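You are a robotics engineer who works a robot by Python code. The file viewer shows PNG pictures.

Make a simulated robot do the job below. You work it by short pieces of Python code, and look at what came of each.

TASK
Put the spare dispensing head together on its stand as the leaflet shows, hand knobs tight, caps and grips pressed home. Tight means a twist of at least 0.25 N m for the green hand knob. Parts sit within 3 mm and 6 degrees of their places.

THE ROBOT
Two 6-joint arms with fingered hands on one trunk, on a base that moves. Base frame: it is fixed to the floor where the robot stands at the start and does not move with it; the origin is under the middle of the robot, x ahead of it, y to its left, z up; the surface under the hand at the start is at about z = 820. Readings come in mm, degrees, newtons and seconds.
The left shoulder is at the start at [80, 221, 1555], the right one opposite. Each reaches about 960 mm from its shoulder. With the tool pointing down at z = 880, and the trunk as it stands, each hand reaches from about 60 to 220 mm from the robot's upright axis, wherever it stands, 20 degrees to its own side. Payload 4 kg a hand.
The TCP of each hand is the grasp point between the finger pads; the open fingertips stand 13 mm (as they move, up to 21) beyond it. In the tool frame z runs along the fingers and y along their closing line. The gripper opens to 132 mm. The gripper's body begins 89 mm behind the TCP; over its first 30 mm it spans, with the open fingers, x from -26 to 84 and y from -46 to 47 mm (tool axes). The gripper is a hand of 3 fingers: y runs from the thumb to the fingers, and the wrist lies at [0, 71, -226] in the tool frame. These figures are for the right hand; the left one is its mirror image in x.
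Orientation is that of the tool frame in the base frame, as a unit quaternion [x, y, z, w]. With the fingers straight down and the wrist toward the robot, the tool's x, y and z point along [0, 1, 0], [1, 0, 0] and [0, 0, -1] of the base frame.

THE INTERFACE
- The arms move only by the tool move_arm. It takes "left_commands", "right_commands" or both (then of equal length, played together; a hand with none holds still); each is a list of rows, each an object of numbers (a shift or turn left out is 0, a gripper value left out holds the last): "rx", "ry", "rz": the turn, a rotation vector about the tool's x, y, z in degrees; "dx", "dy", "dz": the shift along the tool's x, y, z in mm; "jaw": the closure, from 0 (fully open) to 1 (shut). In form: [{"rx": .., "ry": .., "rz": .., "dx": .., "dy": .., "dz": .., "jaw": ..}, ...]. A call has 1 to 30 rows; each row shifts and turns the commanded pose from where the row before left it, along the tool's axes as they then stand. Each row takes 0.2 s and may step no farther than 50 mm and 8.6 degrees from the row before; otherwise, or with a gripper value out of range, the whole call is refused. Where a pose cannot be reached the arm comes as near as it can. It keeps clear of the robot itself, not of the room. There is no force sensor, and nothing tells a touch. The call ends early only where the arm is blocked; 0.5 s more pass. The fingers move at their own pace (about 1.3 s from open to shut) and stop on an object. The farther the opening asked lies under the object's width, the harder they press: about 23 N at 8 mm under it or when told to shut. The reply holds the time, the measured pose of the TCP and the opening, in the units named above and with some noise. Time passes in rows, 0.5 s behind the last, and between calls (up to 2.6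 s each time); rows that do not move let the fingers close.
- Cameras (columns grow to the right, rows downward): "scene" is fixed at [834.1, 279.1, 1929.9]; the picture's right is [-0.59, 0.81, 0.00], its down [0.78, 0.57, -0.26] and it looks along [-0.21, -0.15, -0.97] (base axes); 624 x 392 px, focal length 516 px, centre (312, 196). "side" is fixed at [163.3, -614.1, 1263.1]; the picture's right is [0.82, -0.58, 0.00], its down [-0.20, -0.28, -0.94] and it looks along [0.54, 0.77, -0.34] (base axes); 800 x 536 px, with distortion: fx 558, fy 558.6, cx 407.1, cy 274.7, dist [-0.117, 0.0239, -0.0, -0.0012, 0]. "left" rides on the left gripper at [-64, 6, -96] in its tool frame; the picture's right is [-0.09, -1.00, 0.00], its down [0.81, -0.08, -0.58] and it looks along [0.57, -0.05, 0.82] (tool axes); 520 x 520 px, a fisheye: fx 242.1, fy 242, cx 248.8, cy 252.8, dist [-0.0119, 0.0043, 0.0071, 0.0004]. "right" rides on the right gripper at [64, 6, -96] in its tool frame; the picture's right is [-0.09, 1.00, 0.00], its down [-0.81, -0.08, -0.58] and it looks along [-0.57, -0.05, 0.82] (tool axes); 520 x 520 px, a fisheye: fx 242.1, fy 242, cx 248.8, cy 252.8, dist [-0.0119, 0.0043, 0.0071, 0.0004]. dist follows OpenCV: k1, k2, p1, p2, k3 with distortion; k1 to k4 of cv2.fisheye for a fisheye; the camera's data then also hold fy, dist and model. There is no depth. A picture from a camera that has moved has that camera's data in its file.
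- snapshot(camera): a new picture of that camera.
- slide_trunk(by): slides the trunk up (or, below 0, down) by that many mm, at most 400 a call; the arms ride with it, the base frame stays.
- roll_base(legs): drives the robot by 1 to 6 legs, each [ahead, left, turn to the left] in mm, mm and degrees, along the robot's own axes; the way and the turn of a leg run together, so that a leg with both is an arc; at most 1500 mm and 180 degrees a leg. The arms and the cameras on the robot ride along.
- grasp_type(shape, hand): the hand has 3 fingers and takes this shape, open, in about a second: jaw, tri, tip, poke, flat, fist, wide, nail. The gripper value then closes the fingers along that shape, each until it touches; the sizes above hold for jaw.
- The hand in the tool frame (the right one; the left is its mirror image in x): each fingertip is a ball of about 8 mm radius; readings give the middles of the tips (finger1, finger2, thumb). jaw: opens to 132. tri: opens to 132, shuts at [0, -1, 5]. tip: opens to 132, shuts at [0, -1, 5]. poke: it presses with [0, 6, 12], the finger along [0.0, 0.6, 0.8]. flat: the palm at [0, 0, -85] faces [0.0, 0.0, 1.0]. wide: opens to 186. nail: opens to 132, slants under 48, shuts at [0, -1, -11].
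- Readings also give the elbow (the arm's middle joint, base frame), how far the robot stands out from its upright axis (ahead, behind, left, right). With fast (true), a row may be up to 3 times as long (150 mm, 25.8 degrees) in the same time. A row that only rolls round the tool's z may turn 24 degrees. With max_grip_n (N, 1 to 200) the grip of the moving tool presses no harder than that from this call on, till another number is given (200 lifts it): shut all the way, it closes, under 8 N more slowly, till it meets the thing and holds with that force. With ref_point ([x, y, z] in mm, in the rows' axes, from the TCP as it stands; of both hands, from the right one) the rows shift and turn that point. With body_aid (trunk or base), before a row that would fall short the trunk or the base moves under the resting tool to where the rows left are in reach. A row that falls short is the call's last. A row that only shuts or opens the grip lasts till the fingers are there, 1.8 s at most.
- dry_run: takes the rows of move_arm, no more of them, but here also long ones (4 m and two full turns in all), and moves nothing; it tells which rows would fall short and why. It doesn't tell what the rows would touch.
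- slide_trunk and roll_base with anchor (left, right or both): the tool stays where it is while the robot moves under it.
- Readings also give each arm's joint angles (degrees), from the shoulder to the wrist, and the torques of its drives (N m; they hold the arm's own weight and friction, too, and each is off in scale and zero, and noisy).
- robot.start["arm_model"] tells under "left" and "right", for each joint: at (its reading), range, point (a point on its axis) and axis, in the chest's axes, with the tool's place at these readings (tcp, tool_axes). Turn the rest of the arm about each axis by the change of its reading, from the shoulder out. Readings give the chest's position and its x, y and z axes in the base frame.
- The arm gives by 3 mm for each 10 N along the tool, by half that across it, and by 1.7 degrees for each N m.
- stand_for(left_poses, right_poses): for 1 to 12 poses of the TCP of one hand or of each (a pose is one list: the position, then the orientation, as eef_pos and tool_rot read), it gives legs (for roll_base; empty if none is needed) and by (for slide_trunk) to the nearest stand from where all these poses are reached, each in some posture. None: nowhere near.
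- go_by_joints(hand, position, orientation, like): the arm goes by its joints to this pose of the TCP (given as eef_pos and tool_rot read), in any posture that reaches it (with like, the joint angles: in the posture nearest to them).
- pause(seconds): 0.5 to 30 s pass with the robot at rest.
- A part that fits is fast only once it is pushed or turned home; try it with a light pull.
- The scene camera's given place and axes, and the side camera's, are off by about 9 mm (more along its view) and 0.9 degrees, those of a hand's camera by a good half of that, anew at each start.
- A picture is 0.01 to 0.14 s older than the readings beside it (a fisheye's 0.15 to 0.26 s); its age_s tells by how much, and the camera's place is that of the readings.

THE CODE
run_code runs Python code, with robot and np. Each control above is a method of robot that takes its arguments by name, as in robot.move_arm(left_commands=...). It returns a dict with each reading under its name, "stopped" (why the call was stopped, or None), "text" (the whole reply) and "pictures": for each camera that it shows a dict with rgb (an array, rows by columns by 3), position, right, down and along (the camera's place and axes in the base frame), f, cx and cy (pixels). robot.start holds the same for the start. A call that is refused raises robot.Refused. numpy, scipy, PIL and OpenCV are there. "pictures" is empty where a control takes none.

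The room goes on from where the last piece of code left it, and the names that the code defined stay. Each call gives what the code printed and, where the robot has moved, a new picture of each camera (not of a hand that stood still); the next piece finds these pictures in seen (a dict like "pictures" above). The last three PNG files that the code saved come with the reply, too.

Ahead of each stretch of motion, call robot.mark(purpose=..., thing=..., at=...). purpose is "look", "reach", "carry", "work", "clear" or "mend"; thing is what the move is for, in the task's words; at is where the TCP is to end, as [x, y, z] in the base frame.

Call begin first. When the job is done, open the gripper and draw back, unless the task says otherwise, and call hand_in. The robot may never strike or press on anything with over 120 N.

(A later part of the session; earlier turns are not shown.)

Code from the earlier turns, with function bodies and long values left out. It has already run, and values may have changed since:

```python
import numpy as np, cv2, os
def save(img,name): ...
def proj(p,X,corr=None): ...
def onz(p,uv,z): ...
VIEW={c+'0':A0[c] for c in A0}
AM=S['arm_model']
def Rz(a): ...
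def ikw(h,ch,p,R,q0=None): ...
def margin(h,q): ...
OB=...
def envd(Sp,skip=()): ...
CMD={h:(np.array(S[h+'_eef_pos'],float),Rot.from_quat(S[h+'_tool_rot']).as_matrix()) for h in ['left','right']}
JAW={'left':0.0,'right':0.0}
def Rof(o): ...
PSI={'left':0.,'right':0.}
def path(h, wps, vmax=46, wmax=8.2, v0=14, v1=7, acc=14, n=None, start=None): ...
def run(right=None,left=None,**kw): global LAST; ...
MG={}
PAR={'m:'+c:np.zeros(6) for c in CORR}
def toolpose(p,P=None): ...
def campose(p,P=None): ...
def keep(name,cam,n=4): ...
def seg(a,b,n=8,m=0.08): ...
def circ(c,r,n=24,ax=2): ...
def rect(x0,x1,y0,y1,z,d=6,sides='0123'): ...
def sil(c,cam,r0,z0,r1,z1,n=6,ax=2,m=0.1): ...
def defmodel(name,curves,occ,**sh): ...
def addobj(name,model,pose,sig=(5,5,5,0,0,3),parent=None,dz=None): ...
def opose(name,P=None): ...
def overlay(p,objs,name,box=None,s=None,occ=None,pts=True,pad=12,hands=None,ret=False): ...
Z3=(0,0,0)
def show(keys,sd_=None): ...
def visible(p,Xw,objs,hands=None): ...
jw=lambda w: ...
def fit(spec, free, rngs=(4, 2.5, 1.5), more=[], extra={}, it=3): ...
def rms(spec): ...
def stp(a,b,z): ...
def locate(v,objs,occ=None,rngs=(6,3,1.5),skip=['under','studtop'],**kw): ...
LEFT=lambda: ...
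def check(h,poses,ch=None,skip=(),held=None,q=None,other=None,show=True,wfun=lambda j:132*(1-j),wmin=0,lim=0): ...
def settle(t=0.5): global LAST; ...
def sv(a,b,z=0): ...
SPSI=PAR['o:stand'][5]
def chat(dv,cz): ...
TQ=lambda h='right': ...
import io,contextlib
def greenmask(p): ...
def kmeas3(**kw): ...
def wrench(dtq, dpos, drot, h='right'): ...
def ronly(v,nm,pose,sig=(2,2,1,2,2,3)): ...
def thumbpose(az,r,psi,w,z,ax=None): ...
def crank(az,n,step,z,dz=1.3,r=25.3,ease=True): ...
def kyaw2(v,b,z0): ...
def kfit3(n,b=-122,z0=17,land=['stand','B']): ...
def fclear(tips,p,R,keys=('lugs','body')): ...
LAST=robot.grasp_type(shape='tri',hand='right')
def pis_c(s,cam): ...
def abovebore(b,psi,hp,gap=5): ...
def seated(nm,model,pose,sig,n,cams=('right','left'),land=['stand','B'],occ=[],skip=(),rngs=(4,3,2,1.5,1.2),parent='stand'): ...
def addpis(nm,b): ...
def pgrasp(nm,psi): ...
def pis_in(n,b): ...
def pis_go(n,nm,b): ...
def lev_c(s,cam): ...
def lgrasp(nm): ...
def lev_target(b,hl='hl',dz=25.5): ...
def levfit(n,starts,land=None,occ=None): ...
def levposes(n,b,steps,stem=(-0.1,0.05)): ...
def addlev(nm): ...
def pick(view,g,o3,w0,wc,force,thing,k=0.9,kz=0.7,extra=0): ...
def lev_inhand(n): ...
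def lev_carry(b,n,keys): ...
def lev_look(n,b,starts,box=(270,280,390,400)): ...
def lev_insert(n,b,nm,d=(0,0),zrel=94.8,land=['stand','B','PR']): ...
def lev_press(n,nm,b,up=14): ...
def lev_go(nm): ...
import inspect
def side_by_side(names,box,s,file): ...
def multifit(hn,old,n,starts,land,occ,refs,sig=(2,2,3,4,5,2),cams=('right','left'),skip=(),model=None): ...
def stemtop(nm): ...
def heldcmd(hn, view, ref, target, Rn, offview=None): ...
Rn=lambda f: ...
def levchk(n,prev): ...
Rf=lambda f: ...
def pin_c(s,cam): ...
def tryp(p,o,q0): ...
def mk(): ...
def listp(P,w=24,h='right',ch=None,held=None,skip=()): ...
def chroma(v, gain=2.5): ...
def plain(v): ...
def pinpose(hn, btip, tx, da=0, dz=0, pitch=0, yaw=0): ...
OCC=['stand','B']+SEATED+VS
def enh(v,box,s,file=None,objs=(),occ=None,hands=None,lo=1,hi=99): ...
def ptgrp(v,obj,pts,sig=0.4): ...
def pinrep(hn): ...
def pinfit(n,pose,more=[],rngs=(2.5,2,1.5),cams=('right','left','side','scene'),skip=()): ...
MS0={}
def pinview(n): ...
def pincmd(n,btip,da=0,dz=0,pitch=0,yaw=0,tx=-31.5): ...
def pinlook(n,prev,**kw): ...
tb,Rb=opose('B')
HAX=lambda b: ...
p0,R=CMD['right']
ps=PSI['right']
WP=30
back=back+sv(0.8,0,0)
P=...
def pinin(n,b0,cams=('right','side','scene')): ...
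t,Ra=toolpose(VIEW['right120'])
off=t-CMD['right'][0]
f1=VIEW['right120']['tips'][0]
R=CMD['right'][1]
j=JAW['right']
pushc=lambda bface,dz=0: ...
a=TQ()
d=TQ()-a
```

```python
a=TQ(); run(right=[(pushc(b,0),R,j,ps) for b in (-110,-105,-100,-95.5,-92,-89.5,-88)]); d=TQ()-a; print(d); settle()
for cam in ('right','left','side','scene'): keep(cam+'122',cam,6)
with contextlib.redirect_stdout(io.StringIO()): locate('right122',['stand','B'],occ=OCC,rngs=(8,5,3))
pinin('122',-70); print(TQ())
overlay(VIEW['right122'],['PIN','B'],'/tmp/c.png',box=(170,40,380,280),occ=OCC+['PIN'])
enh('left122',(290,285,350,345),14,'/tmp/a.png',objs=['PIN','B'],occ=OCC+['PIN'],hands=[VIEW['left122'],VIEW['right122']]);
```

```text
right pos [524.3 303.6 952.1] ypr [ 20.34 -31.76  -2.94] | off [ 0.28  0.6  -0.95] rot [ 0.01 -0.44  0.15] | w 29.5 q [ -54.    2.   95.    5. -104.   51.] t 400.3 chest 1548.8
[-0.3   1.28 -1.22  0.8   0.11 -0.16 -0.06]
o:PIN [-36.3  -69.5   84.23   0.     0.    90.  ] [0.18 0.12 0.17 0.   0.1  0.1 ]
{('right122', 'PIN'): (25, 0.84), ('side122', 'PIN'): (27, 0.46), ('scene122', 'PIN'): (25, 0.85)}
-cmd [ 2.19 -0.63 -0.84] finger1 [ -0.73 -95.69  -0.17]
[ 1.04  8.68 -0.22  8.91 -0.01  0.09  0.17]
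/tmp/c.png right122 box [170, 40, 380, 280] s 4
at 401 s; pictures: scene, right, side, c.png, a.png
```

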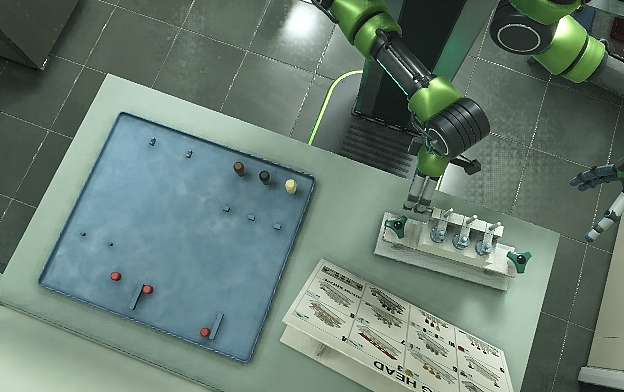

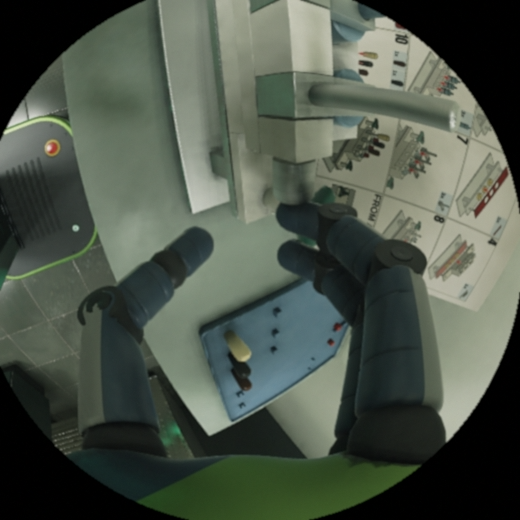

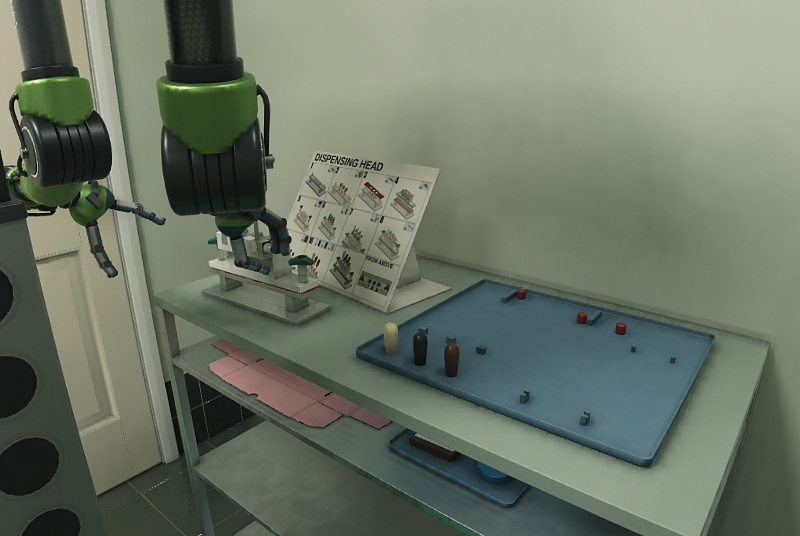

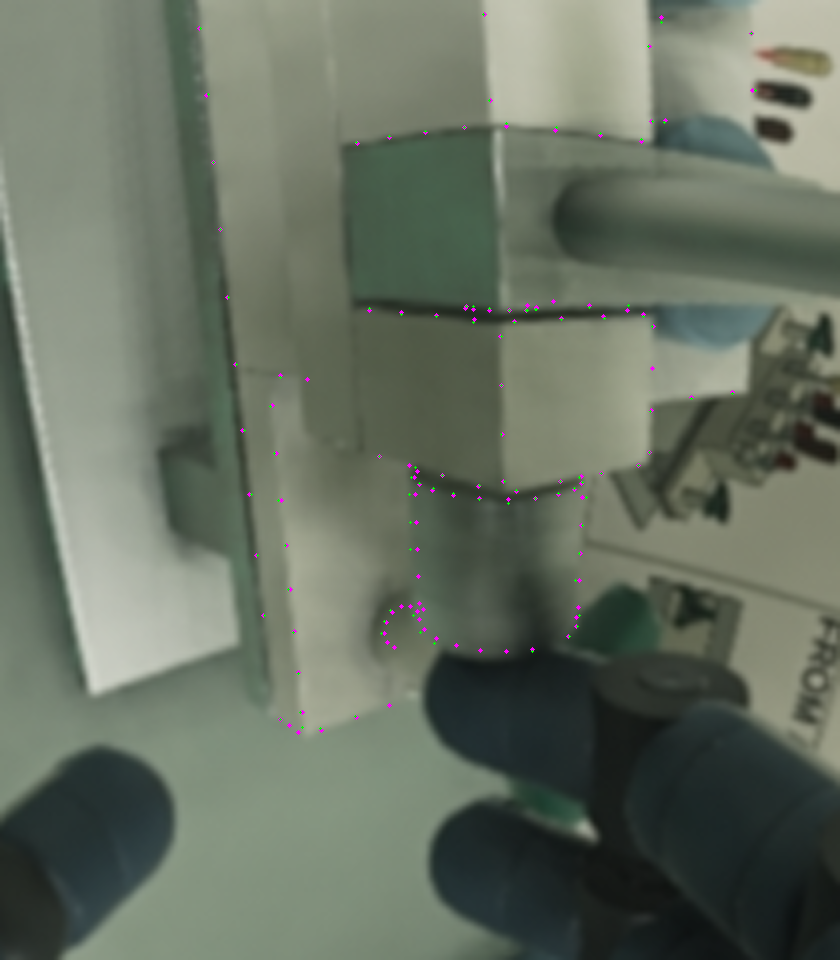

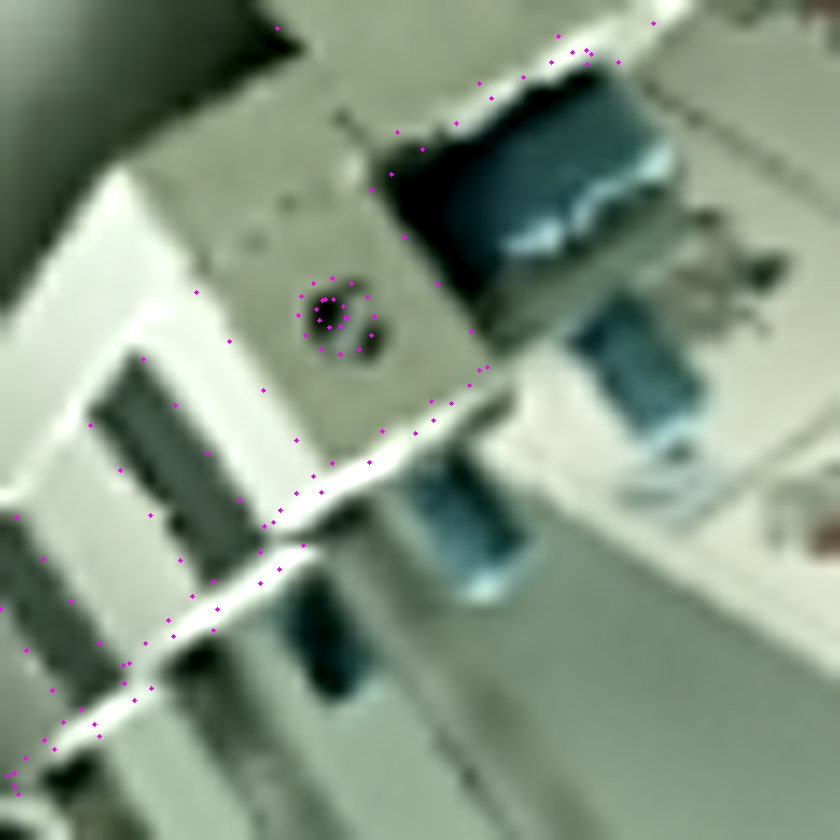

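```python
a=TQ(); run(right=[(pushc(b,0),R,j,ps) for b in (-86.4,-85.2,-84.6)]); settle(); d=TQ()-a; print(d)
for cam in ('right','left','side','scene'): keep(cam+'123',cam,6)
pinin('123',-68.3); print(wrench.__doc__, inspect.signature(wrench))
overlay(VIEW['right123'],['PIN','B'],'/tmp/c.png',box=(230,120,350,240),occ=OCC+['PIN'])
sp=locate('left123',['stand','B'],occ=OCC,rngs=(3,2,1.5),hands=[VIEW['left123'],VIEW['right123']])
```

```text
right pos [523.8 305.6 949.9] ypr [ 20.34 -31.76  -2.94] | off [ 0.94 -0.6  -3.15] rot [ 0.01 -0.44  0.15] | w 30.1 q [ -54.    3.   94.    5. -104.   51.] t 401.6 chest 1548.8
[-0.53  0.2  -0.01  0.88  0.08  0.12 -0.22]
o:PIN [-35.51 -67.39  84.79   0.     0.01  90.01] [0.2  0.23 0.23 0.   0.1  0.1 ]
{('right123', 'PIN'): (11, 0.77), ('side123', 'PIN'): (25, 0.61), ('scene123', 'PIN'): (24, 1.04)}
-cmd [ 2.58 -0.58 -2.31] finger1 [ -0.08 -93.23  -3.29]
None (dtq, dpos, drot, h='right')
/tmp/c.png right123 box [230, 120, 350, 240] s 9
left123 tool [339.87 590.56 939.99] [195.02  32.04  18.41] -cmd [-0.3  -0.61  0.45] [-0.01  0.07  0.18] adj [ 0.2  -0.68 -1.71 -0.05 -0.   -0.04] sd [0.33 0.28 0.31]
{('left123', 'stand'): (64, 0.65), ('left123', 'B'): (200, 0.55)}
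at 402 s; pictures: scene, side, c.png
```

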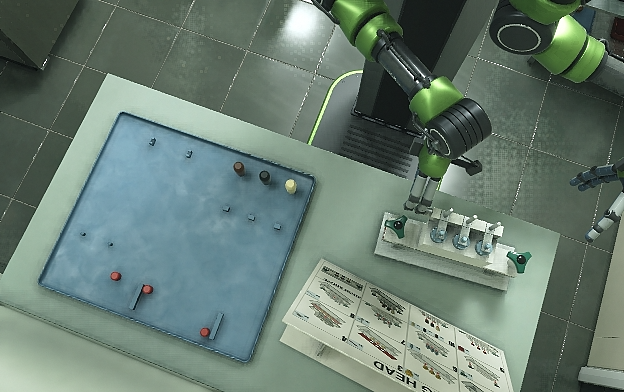

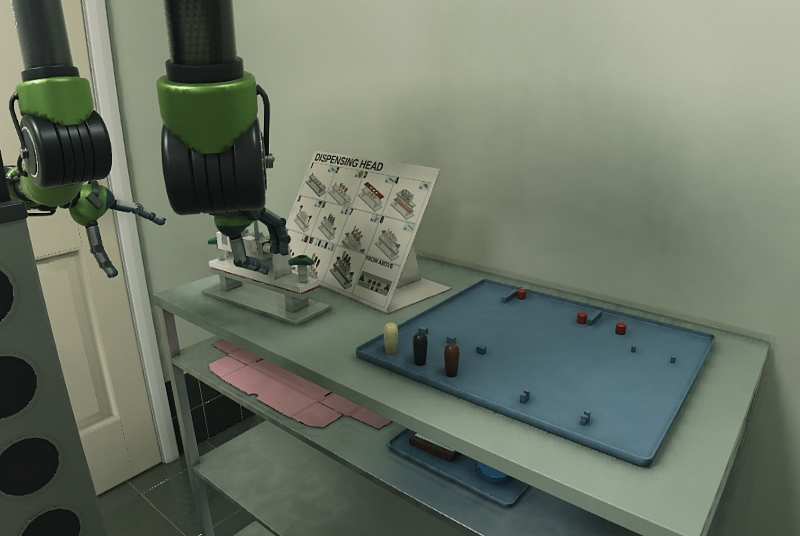

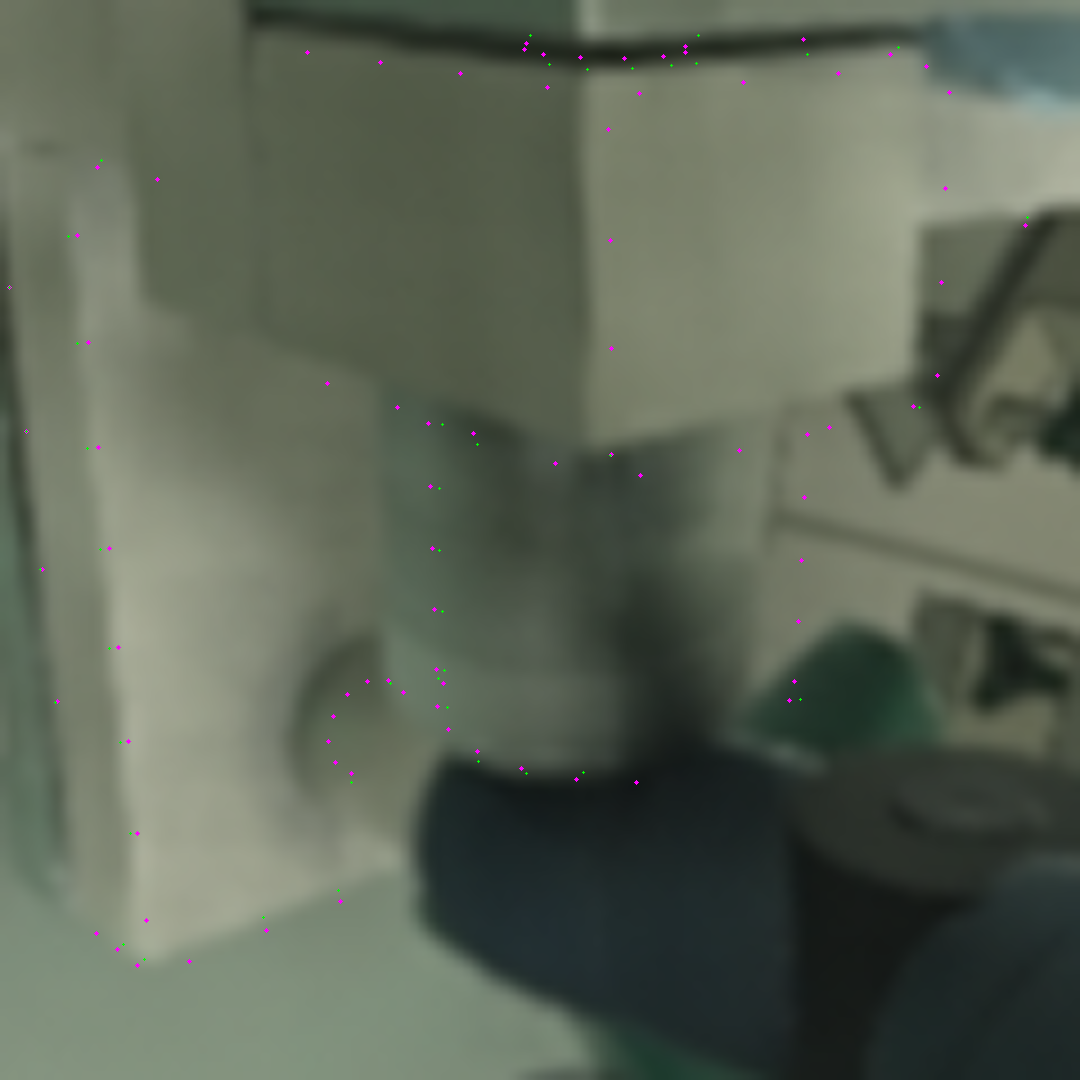

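```python
PAR['v:right123']=PAR['v:right122'].copy()*0
locate('right123',['stand','B'],occ=OCC+['PIN'],rngs=(8,5,3,2))
pinin('123',-68.3)
save(np.hstack([enh('right122',(255,130,335,215),9),enh('right123',(255,130,335,215),9,objs=['PIN','B'],occ=OCC+['PIN'])]),'/tmp/a.png')
save(np.hstack([enh('left122',(300,295,330,325),20),enh('left123',(300,295,330,325),20)]),'/tmp/b.png')
save(np.hstack([enh('scene122',(405,195,450,230),16),enh('scene123',(405,195,450,230),16)]),'/tmp/c.png')
```

```text
right123 tool [525.64 304.86 952.09] [ 20.44 -31.67  -3.  ] -cmd [ 2.77 -1.33 -0.96] [-0.07 -0.38  0.23] adj [ 1.44 -0.98  1.72  0.    0.12  0.1 ] sd [0.12 0.05 0.13]
{('right123', 'stand'): (25, 0.41), ('right123', 'B'): (93, 0.54)}
o:PIN [-36.4  -68.2   84.2    0.    -0.01  89.99] [0.18 0.16 0.19 0.   0.1  0.1 ]
{('right123', 'PIN'): (16, 0.88), ('side123', 'PIN'): (27, 0.47), ('scene123', 'PIN'): (25, 0.93)}
-cmd [ 2.86 -1.33 -0.95] finger1 [ -0.08 -93.99  -1.98]
at 402 s; pictures: a.png, b.png, c.png
```

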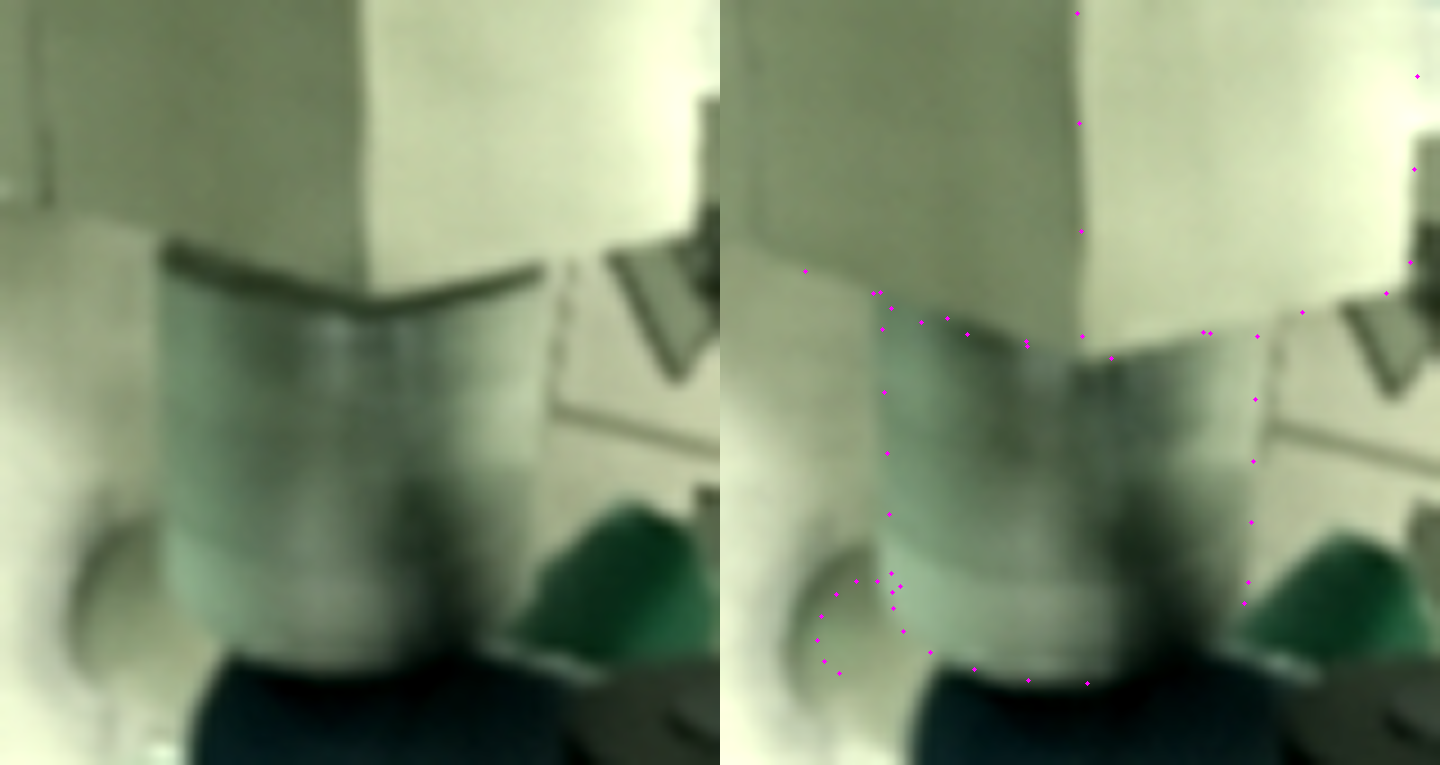

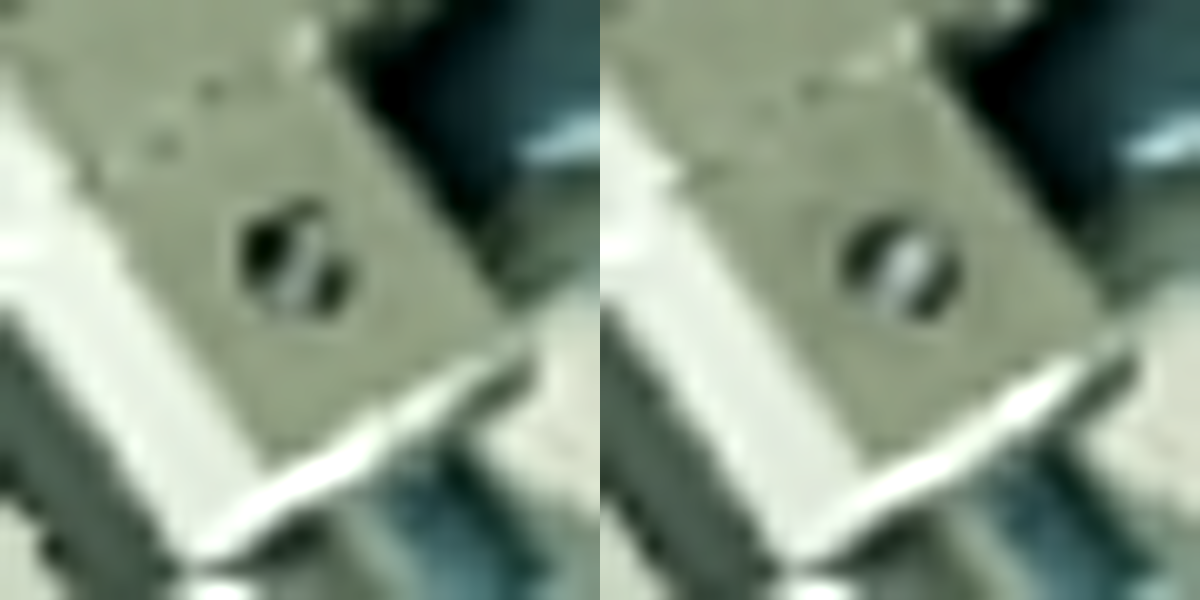

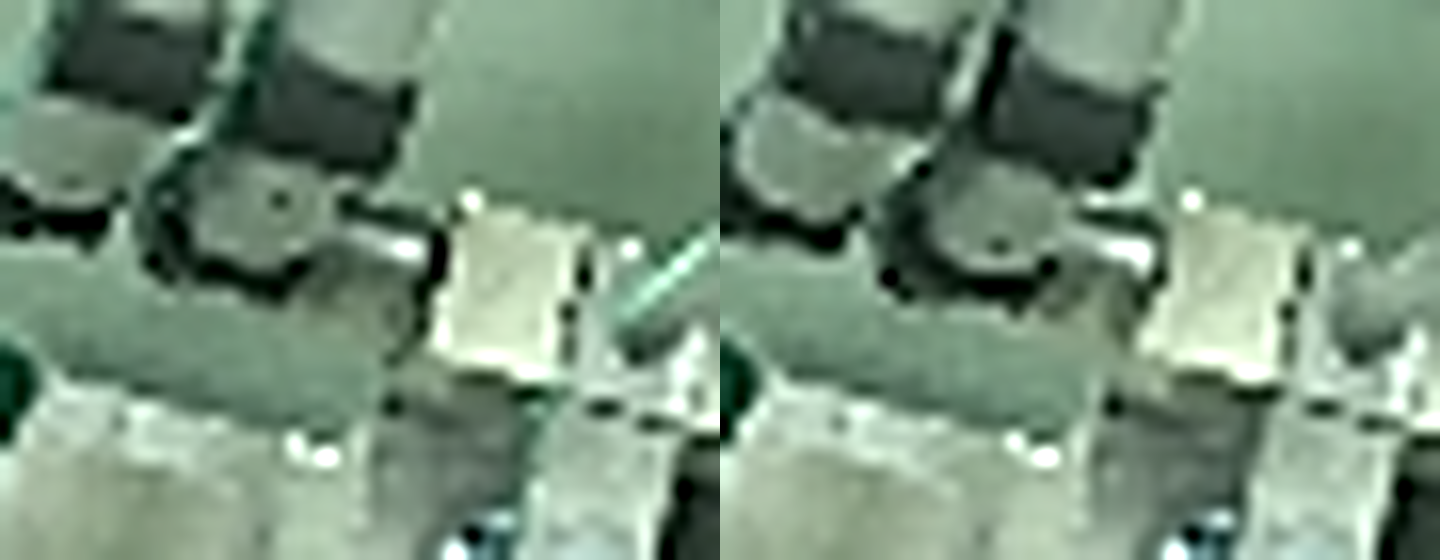

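```python
OB['pin']=('b',HAX(-77),Rz(SPSI),np.array([9,9,9.])); OB.pop('pinr')
for k in ('c1','c2','c3','rest1','rest2','brown','black','cream','leaflet','wall','table'): print(k,[np.round(x,1) if not isinstance(x,str) else x for x in OB[k]])
for k in ('c1','c2','c3'):
    c=np.r_[OB[k][1][:2],835]; l=[]
    for v,p in VIEW.items():
        if p['cam']!='right': continue
        cp=campose(p)[0]; u=proj(p,c[None])[0]
        if visible(p,c[None],[])[0]: l.append((round(float(np.linalg.norm(cp-c))),v,u.round(0).tolist()))
    print(k,sorted(l)[:7])
enh('side123',(490,275,690,375),7,'/tmp/a.png'); enh('scene123',(95,255,240,350),9,'/tmp/b.png')
```

```text
c1 ['c', array([ 997.9, -108.5]), np.float64(10.5), np.float64(825.5), np.int64(846)]
c2 ['c', array([979.6, -36.7]), np.float64(10.5), np.float64(825.5), np.int64(846)]
c3 ['c', array([978.2, 113.3]), np.float64(10.5), np.float64(825.5), np.int64(846)]
rest1 ['b', array([1004.2,  -44.6,  833. ]), array([[ 1. , -0.3,  0. ],
       [ 0.3,  1. ,  0. ],
       [ 0. ,  0. ,  1. ]]), array([28,  4,  8])]
rest2 ['b', array([955., 126., 833.]), array([[ 1. , -0.3,  0. ],
       [ 0.3,  1. ,  0. ],
       [ 0. ,  0. ,  1. ]]), array([28,  4,  8])]
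brown ['c', array([662.9, -38.5]), np.int64(11), np.float64(825.5), np.int64(876)]
black ['c', array([645.6,  18.9]), np.int64(11), np.float64(825.5), np.int64(876)]
cream ['c', array([629.8,  76.2]), np.int64(11), np.float64(825.5), np.int64(876)]
leaflet ['b', array([752.4, 437.8, 955.4]), array([[ 0.2, -0.5,  0.9],
       [-1. , -0. ,  0.1],
       [-0. , -0.9, -0.5]]), array([211., 156.,   4.])]
wall ['b', array([1135. ,  304.1, 1000. ]), array([[ 1. , -0.3,  0. ],
       [ 0.3,  1. ,  0. ],
       [ 0. ,  0. ,  1. ]]), array([ 100, 1500, 1000])]
table ['b', array([777.6, 161.8, 411. ]), array([[ 1. , -0.3,  0. ],
       [ 0.3,  1. ,  0. ],
       [ 0. ,  0. ,  1. ]]), array([285, 545, 413])]
c1 [(185, 'right37', [263.0, 300.0]), (210, 'right36', [260.0, 269.0]), (214, 'right57', [329.0, 318.0]), (219, 'right4', [276.0, 358.0]), (236, 'right56', [321.0, 291.0]), (240, 'right16', [134.0, 45.0]), (273, 'right30', [428.0, 174.0])]
c2 [(113, 'right20', [59.0, 144.0]), (113, 'right21', [57.0, 145.0]), (113, 'right22', [62.0, 143.0]), (114, 'right19', [59.0, 145.0]), (119, 'right18', [70.0, 141.0]), (132, 'right23', [89.0, 135.0]), (182, 'right17', [132.0, 122.0])]
c3 [(161, 'right83', [179.0, 142.0]), (190, 'right82', [191.0, 132.0]), (202, 'right18', [124.0, 347.0]), (228, 'right13', [17.0, 139.0]), (253, 'right72', [96.0, 279.0]), (268, 'right70', [104.0, 265.0]), (269, 'right71', [105.0, 264.0])]
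at 402 s; pictures: a.png, b.png
```

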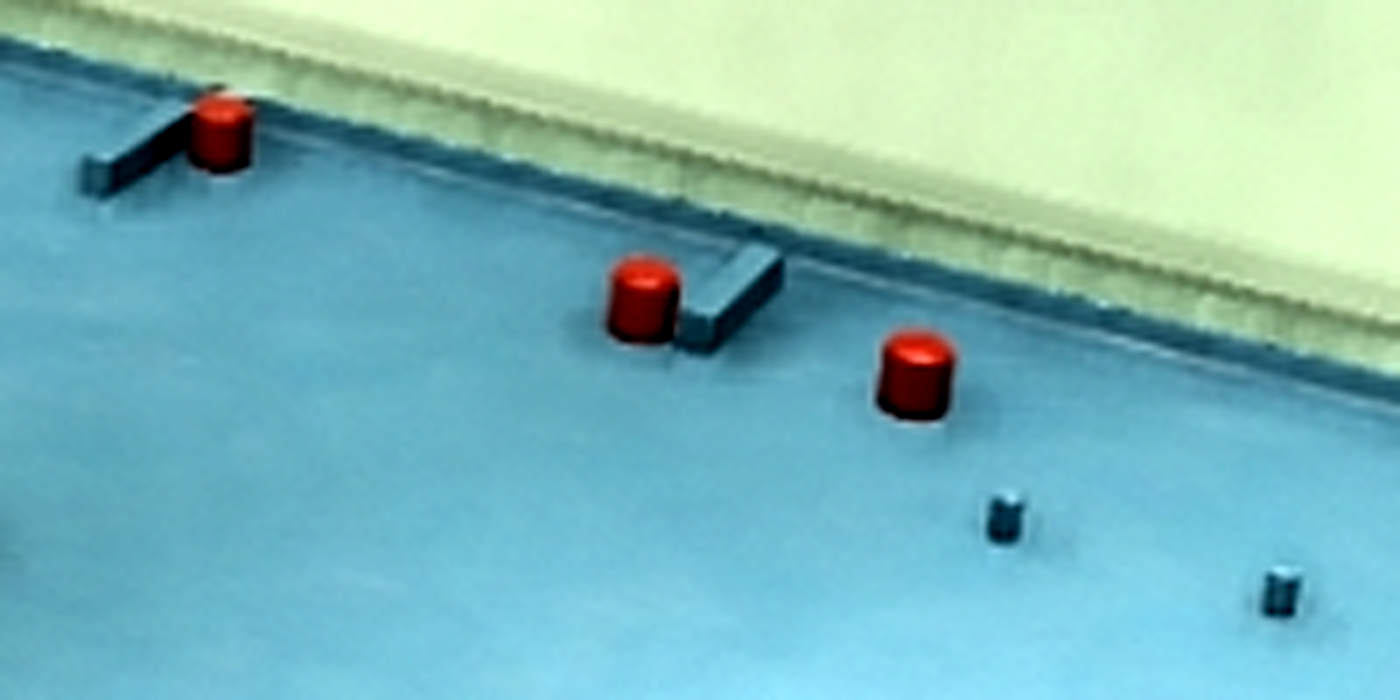

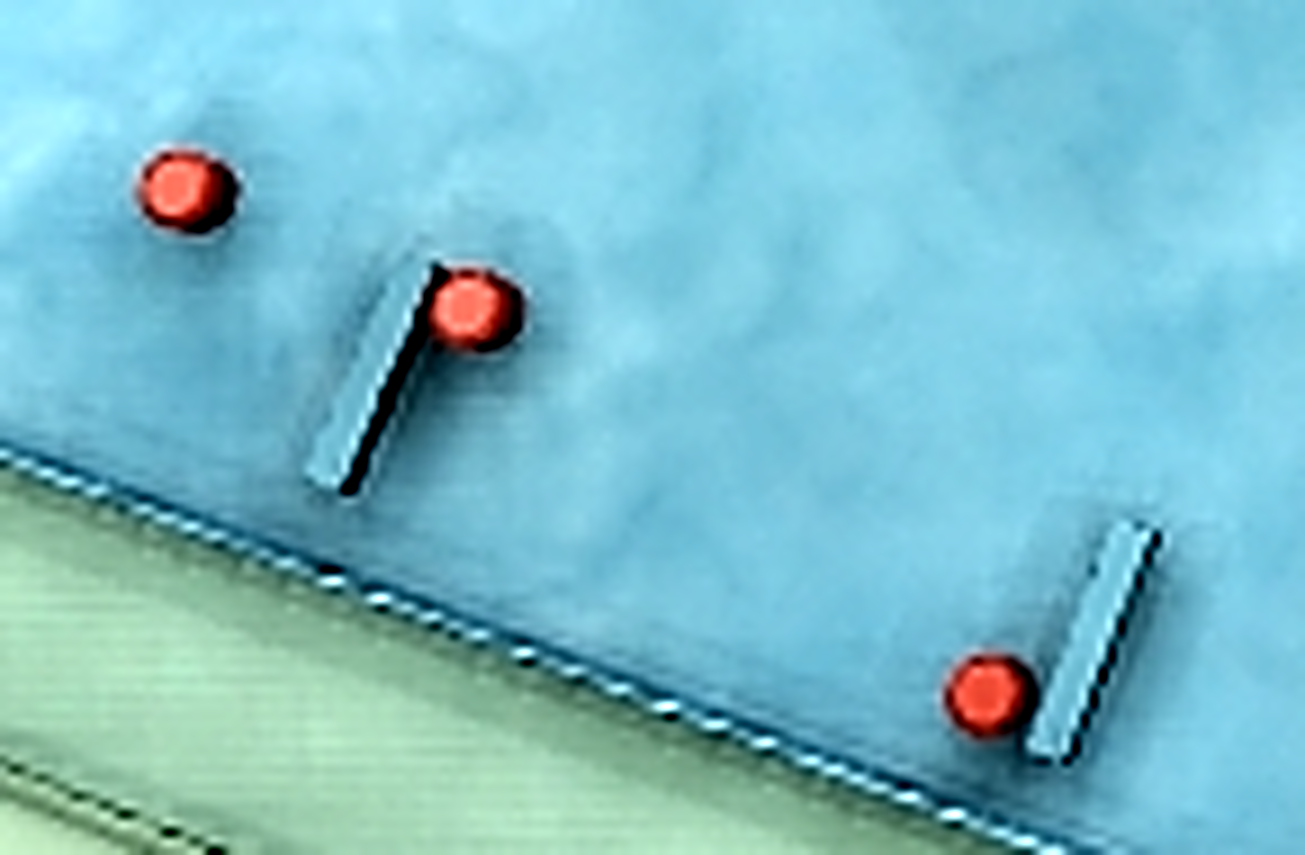

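```python
def cap_c(s,cam):
    return dict(side=sil(Z3,cam,s.R,1,s.R,s.H-s.ch,6),bot=circ((0,0,.4),s.R,24),top=circ((0,0,s.H-s.ch*.3),s.R-s.ch*.3,24))
defmodel('cap',cap_c,lambda s:[('c',(0,0,0),s.R-.2,.6,s.H-s.ch,2),('c',(0,0,0),s.R-s.ch*.3-.3,.6,s.H-s.ch*.3-.1,2)],R=(10,1),H=(20,2),ch=(3,.01))
def bar_c(s,cam):
    return dict(top=rect(-s.l,s.l,-s.w,s.w,s.h,(12,3)),bot=rect(-s.l,s.l,-s.w,s.w,0,(12,3)),vert=[seg((a*s.l,b*s.w,0),(a*s.l,b*s.w,s.h),3,.2) for a in(-1,1) for b in(-1,1)])
defmodel('bar',bar_c,lambda s:[('b',-s.l,s.l,-s.w,s.w,0,s.h)],l=(28,2),w=(4,1),h=(11,3))
for k in ('c1','c2','c3'): addobj(k,'cap',[*OB[k][1][:2],0,0,0,0],(4,4,1e-3,1e-3,1e-3,1e-3),'tray')
for k in ('rest1','rest2'): addobj(k,'bar',[*OB[k][1][:2],0,0,0,15.5],(4,4,1e-3,1e-3,1e-3,2),'tray')
for c in MS0: PAR['m:'+c]=MS0[c].copy()
CO=['c1','c2','c3','rest1','rest2']
sp=[(v,o,dict(occ=CO)) for v in ('side123','scene123') for o in CO]+[(v,o,dict(occ=CO)) for v,os_ in (('right83',('c3','rest2')),('right82',('c3','rest2')),('right57',('c1','c2','rest1')),('right56',('c1','c2','rest1')),('right77',('c1','c2','rest1'))) for o in os_]
G,sd_=fit(sp,['o:'+k for k in CO]+['s:cap','s:bar'],(4,3,2,1.5)); show(['o:'+k for k in CO]+['s:cap','s:bar'],sd_); rms(sp); print(PAR['tray'])
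ims=[overlay(VIEW['right83'],['c3','rest2'],None,s=7,occ=CO,ret=True),overlay(VIEW['right57'],['c1','c2','rest1'],None,s=7,occ=CO,ret=True)]
save(ims[0],'/tmp/a.png'); save(ims[1],'/tmp/b.png'); overlay(VIEW['side123'],CO,'/tmp/c.png')
```

```text
o:c1 [ 999.23 -109.91   -0.      0.     -0.      0.  ] [0.11 0.11 0.   0.   0.   0.  ]
o:c2 [980.3  -37.71   0.     0.    -0.     0.  ] [0.18 0.14 0.   0.   0.   0.  ]
o:c3 [978.4  114.08   0.     0.    -0.     0.  ] [0.09 0.09 0.   0.   0.   0.  ]
o:rest1 [1005.56  -47.33    0.      0.     -0.     15.89] [0.23 0.12 0.   0.   0.   0.37]
o:rest2 [955.58 125.3   -0.     0.    -0.    16.17] [0.13 0.08 0.   0.   0.   0.24]
s:cap {'R': 9.2, 'H': 16.81, 'ch': 3.0}
s:bar {'l': 27.29, 'w': 4.36, 'h': 11.46}
{('side123', 'c1'): (50, 0.45), ('side123', 'c2'): (50, 0.38), ('side123', 'c3'): (50, 0.5), ('side123', 'rest1'): (50, 0.5), ('side123', 'rest2'): (44, 0.32), ('scene123', 'c1'): (50, 0.65), ('scene123', 'c2'): (50, 0.67), ('scene123', 'c3'): (50, 0.5), ('scene123', 'rest1'): (52, 0.28), ('scene123', 'rest2'): (54, 0.58), ('right83', 'c3'): (43, 0.7), ('right83', 'rest2'): (44, 0.55), ('right82', 'c3'): (36, 0.71), ('right82', 'rest2'): (47, 1.01), ('right57', 'c1'): (30, 0.48), ('right57', 'rest1'): (14, 0.63), ('right56', 'c1'): (50, 0.52), ('right56', 'rest1'): (30, 0.47), ('right77', 'c1'): (49, 0.57), ('right77', 'c2'): (49, 0.55), ('right77', 'rest1'): (43, 0.53)}
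[824.9]
/tmp/c.png side123 box [489, 277, 638, 346] s 7
at 402 s; pictures: a.png, b.png, c.png
```

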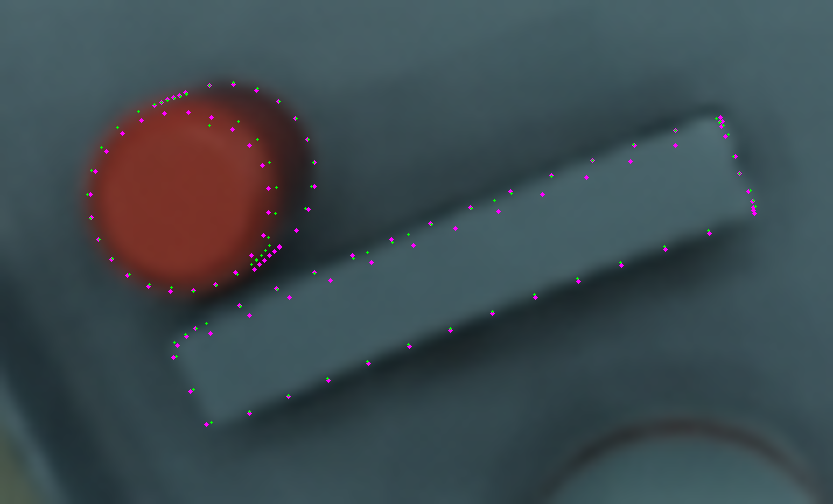

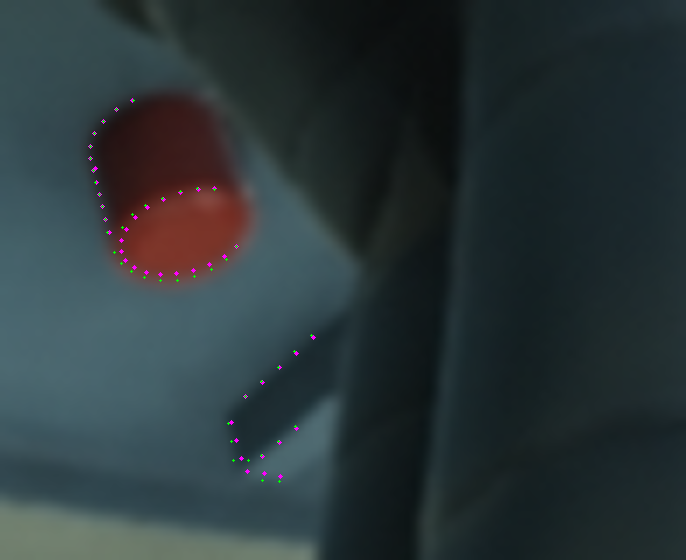

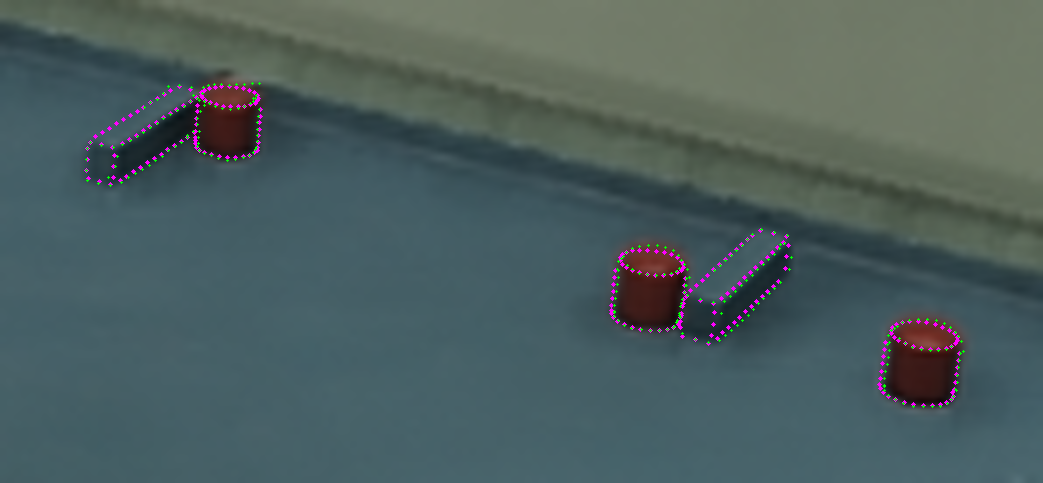

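```python
PAR['s:cap'][:]=[9.35,17.6,3.0]
for k in ('c1','c2','c3'): OB[k]=('c',opose(k)[0][:2].copy(),9.4,825,842.8)
for k in ('rest1','rest2'): t,R=opose(k); OB[k]=('b',t+[0,0,5.75],R,np.array([27.4,4.4,5.75]))
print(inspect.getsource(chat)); print([AM['right'][k] if 0 else None for k in ()])
def tryq(p,o,cz,q0):
    q,e=ikw('right',chat(np.zeros(3),cz),np.array(p,float),Rof(o),np.array(q0,float)); return (q.round(0).tolist(),round(float(e),1),float(margin('right',q).min().round(1)))
for cz in (1430,1410,1390):
    print(cz)
    for k,pss in (('c1',(-120,-140,-160)),('c2',(-168,-173,-178)),('c3',(-135,))):
        for ps_ in pss: print(' ',k,ps_,tryq(np.r_[opose(k)[0][:2],842],(ps_,0,0),cz,[10,40,30,0,-60,150]))
    for b in (-44,44): print('  stem',b,tryq(stp(0,b,112),(-70.2,0,0),cz,[-45,10,90,30,-80,125]),tryq(stp(0,b,150),(-70.2,0,0),cz,[-45,10,90,30,-80,125]))
```

```text
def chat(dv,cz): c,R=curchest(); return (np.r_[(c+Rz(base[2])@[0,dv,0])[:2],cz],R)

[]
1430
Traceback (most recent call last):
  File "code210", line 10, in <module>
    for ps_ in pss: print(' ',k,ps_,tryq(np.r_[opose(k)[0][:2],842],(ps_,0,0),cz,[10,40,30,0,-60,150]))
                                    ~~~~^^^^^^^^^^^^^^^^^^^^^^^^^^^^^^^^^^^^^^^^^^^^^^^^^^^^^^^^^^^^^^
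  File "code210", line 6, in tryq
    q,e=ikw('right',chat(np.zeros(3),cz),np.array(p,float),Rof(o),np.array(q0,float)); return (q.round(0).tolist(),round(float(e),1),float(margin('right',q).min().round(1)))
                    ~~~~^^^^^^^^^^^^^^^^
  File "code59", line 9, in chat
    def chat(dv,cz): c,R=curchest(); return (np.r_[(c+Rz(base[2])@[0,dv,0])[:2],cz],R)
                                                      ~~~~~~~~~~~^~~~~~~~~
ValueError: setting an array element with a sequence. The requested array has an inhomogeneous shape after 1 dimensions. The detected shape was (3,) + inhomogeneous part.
at 402 s; pictures: none, as the robot has not moved
```

```python
def tryq(p,o,cz,q0):
    q,e=ikw('right',chat(0,cz),np.array(p,float),Rof(o),np.array(q0,float)); return (q.round(0).tolist(),round(float(e),1),float(margin('right',q).min().round(1)))
for cz in (1430,1410,1390):
    print(cz)
    for k,pss in (('c1',(-120,-140,-160)),('c2',(-168,-173,-178)),('c3',(-135,))):
        for ps_ in pss: print(' ',k,ps_,tryq(np.r_[opose(k)[0][:2],842],(ps_,0,0),cz,[10,40,30,0,-60,150]))
    for b in (-44,44): print('  stem',b,tryq(stp(0,b,112),(-70.2,0,0),cz,[-45,10,90,30,-80,125]),tryq(stp(0,b,150),(-70.2,0,0),cz,[-45,10,90,30,-80,125]))
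print([ (j['range']) for j in robot.start['arm_model']['right']['joints']] if 'joints' in robot.start['arm_model']['right'] else robot.start['arm_model']['right'].keys()); print(LAST['right_joints'] if 'right_joints' in LAST else [k for k in LAST])
```

```text
1430
  c1 -120 ([24.0, 48.0, 26.0, 39.0, -64.0, 98.0], 27.9, 24.4)
  c1 -140 ([22.0, 46.0, 29.0, 36.0, -51.0, 116.0], 7.3, 27.3)
  c1 -160 ([21.0, 46.0, 28.0, 25.0, -40.0, 140.0], 0.0, 25.6)
  c2 -168 ([13.0, 38.0, 44.0, 9.0, -42.0, 166.0], 0.0, 6.2)
  c2 -173 ([12.0, 37.0, 44.0, 4.0, -42.0, 174.0], 0.0, -2.1)
  c2 -178 ([12.0, 37.0, 44.0, -2.0, -41.0, 182.0], 0.0, -10.4)
  c3 -135 ([2.0, 53.0, 15.0, 34.0, -37.0, 126.0], 1.4, 12.6)
  stem -44 ([-41.0, 18.0, 100.0, 31.0, -91.0, 135.0], 0.0, 23.9) ([-41.0, 21.0, 103.0, 31.0, -96.0, 138.0], 0.0, 19.0)
  stem 44 ([-49.0, 26.0, 87.0, 28.0, -84.0, 139.0], 0.0, 31.2) ([-49.0, 28.0, 90.0, 28.0, -89.0, 141.0], 0.0, 26.4)
1410
  c1 -120 ([24.0, 61.0, 3.0, 45.0, -56.0, 88.0], 15.4, 0.7)
  c1 -140 ([22.0, 50.0, 24.0, 37.0, -51.0, 115.0], 0.0, 22.0)
  c1 -160 ([21.0, 43.0, 37.0, 23.0, -45.0, 144.0], 0.0, 28.3)
  c2 -168 ([13.0, 36.0, 49.0, 8.0, -46.0, 167.0], 0.0, 5.2)
  c2 -173 ([12.0, 36.0, 49.0, 4.0, -46.0, 174.0], 0.0, -2.5)
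  c2 -178 ([12.0, 36.0, 49.0, -1.0, -46.0, 182.0], 0.0, -10.3)
  c3 -135 ([2.0, 47.0, 30.0, 29.0, -45.0, 133.0], 0.0, 27.7)
  stem -44 ([-41.0, 19.0, 101.0, 31.0, -94.0, 136.0], 0.0, 21.3) ([-41.0, 22.0, 104.0, 32.0, -99.0, 139.0], 0.0, 16.5)
  stem 44 ([-49.0, 27.0, 89.0, 28.0, -86.0, 140.0], 0.0, 28.7) ([-49.0, 30.0, 92.0, 28.0, -91.0, 142.0], 0.0, 24.0)
1390
  c1 -120 ([23.0, 64.0, -2.0, 46.0, -55.0, 87.0], 5.6, -4.1)
  c1 -140 ([22.0, 46.0, 34.0, 34.0, -56.0, 120.0], 0.0, 32.1)
  c1 -160 ([21.0, 42.0, 43.0, 21.0, -50.0, 146.0], 0.0, 25.9)
  c2 -168 ([13.0, 36.0, 54.0, 8.0, -50.0, 168.0], 0.0, 4.5)
  c2 -173 ([12.0, 35.0, 54.0, 3.0, -50.0, 175.0], 0.0, -2.8)
  c2 -178 ([12.0, 35.0, 54.0, -1.0, -50.0, 182.0], 0.0, -10.1)
  c3 -135 ([2.0, 45.0, 38.0, 26.0, -50.0, 137.0], 0.0, 35.1)
  stem -44 ([-41.0, 21.0, 103.0, 31.0, -96.0, 138.0], 0.0, 18.8) ([-41.0, 24.0, 106.0, 32.0, -101.0, 141.0], 0.0, 14.0)
  stem 44 ([-49.0, 29.0, 90.0, 28.0, -89.0, 141.0], 0.0, 26.2) ([-49.0, 31.0, 93.0, 28.0, -93.0, 144.0], 0.0, 21.5)
dict_keys(['at', 'range', 'point', 'axis', 'slides', 'tcp', 'tool_axes'])
['stopped', 'text', 'time', 'left_eef_pos', 'left_tool_rot', 'left_width', 'left_shape', 'left_fingertips', 'left_joint angles', 'left_joint torques', 'left_elbow', 'right_eef_pos', 'right_tool_rot', 'right_width', 'right_shape', 'right_fingertips', 'right_joint angles', 'right_joint torques', 'right_elbow', 'trunk travel left (down, up)', 'robot x, y, heading', 'stands out', 'chest position', 'chest axes', 'pictures']
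at 402 s; pictures: none, as the robot has not moved
```

```python
r1,r2=[onz(VIEW['scene123'],np.array([95+x/9,255+y/9]),835.) for x,y in ((380,597),(965,815))]
dr=(r2-r1)[:2]; dr/=np.linalg.norm(dr); nr=np.array([dr[1],-dr[0]]); print(r1,r2,nr,[(k,round(float((r1[:2]-opose(k)[0][:2])@nr),1)) for k in ('c1','c2','c3')])
OB['rim']=('b',np.r_[(r1[:2]+r2[:2])/2+nr*1,830],Rz(np.degrees(np.arctan2(nr[1],nr[0]))),np.array([4,250,5.5]))
def capclear(k,psi,d,wopen,pen=1.5):
    c=opose(k)[0]; ey=np.array([np.cos(np.radians(psi)),np.sin(np.radians(psi)),0]); ex=np.array([-ey[1],ey[0],0]); rr=17.35-pen; yf=np.sqrt(rr*rr-144); h=(rr+yf)/2; g=c+np.r_[d,12.7]-ey*(h-yf)
    out=[]
    for y in np.linspace(h,wopen/2+8.3,5):
        Sp=np.array([[*(g+ex*12+ey*y),8],[*(g-ex*12+ey*y),8],[*(g-ey*y),8]]); e=envd(Sp); out.append(min(e['rest1'],e['rest2'],e['rim']))
    return min(out),e[k],g
for k,pss in (('c2',np.arange(-169,-160,1.)),('c3',np.arange(-150,-120,2.))):
    for dm in (2,3,4):
        L=[]
        for ps_ in pss:
            for an in range(0,360,15):
                for wo in (22,24,26,28):
                    a_,b_,g_=capclear(k,ps_,dm*np.array([np.cos(np.radians(an)),np.sin(np.radians(an))]),wo); L.append((round(min(a_,b_-1),2),round(a_,1),round(b_,1),ps_,an,wo))
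        print(k,dm,sorted(L,reverse=True)[:3])
```

```text
[1043.59  -12.94  835.  ] [1002.41  126.04  835.  ] [0.96 0.28] [('c1', 70.1), ('c2', 67.7), ('c3', 26.4)]
c2 2 [(np.float64(-0.28), np.float64(-0.3), np.float64(5.7), np.float64(-169.0), 195, 28), (np.float64(-0.28), np.float64(-0.3), np.float64(5.7), np.float64(-169.0), 180, 28), (np.float64(-0.28), np.float64(-0.3), np.float64(4.7), np.float64(-169.0), 195, 26)]
c2 3 [(np.float64(0.71), np.float64(0.7), np.float64(4.7), np.float64(-169.0), 195, 28), (np.float64(0.71), np.float64(0.7), np.float64(3.7), np.float64(-169.0), 195, 26), (np.float64(0.71), np.float64(0.7), np.float64(2.7), np.float64(-169.0), 195, 24)]
c2 4 [(np.float64(1.7), np.float64(1.7), np.float64(3.7), np.float64(-169.0), 195, 28), (np.float64(1.69), np.float64(1.7), np.float64(3.7), np.float64(-169.0), 180, 28), (np.float64(1.69), np.float64(1.7), np.float64(2.7), np.float64(-169.0), 180, 26)]
c3 2 [(np.float64(-1.57), np.float64(-1.6), np.float64(2.9), np.float64(-130.0), 255, 22), (np.float64(-1.57), np.float64(-1.6), np.float64(2.7), np.float64(-132.0), 240, 22), (np.float64(-1.61), np.float64(-1.6), np.float64(3.1), np.float64(-128.0), 270, 22)]
c3 3 [(np.float64(-0.99), np.float64(-1.0), np.float64(1.7), np.float64(-132.0), 240, 22), (np.float64(-1.07), np.float64(-1.1), np.float64(2.0), np.float64(-130.0), 255, 22), (np.float64(-1.16), np.float64(-1.2), np.float64(1.6), np.float64(-134.0), 225, 22)]
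c3 4 [(np.float64(-0.56), np.float64(-0.6), np.float64(0.8), np.float64(-134.0), 240, 22), (np.float64(-0.57), np.float64(-0.6), np.float64(1.1), np.float64(-130.0), 255, 22), (np.float64(-0.6), np.float64(-0.6), np.float64(0.6), np.float64(-136.0), 225, 22)]
at 402 s; pictures: none, as the robot has not moved
```

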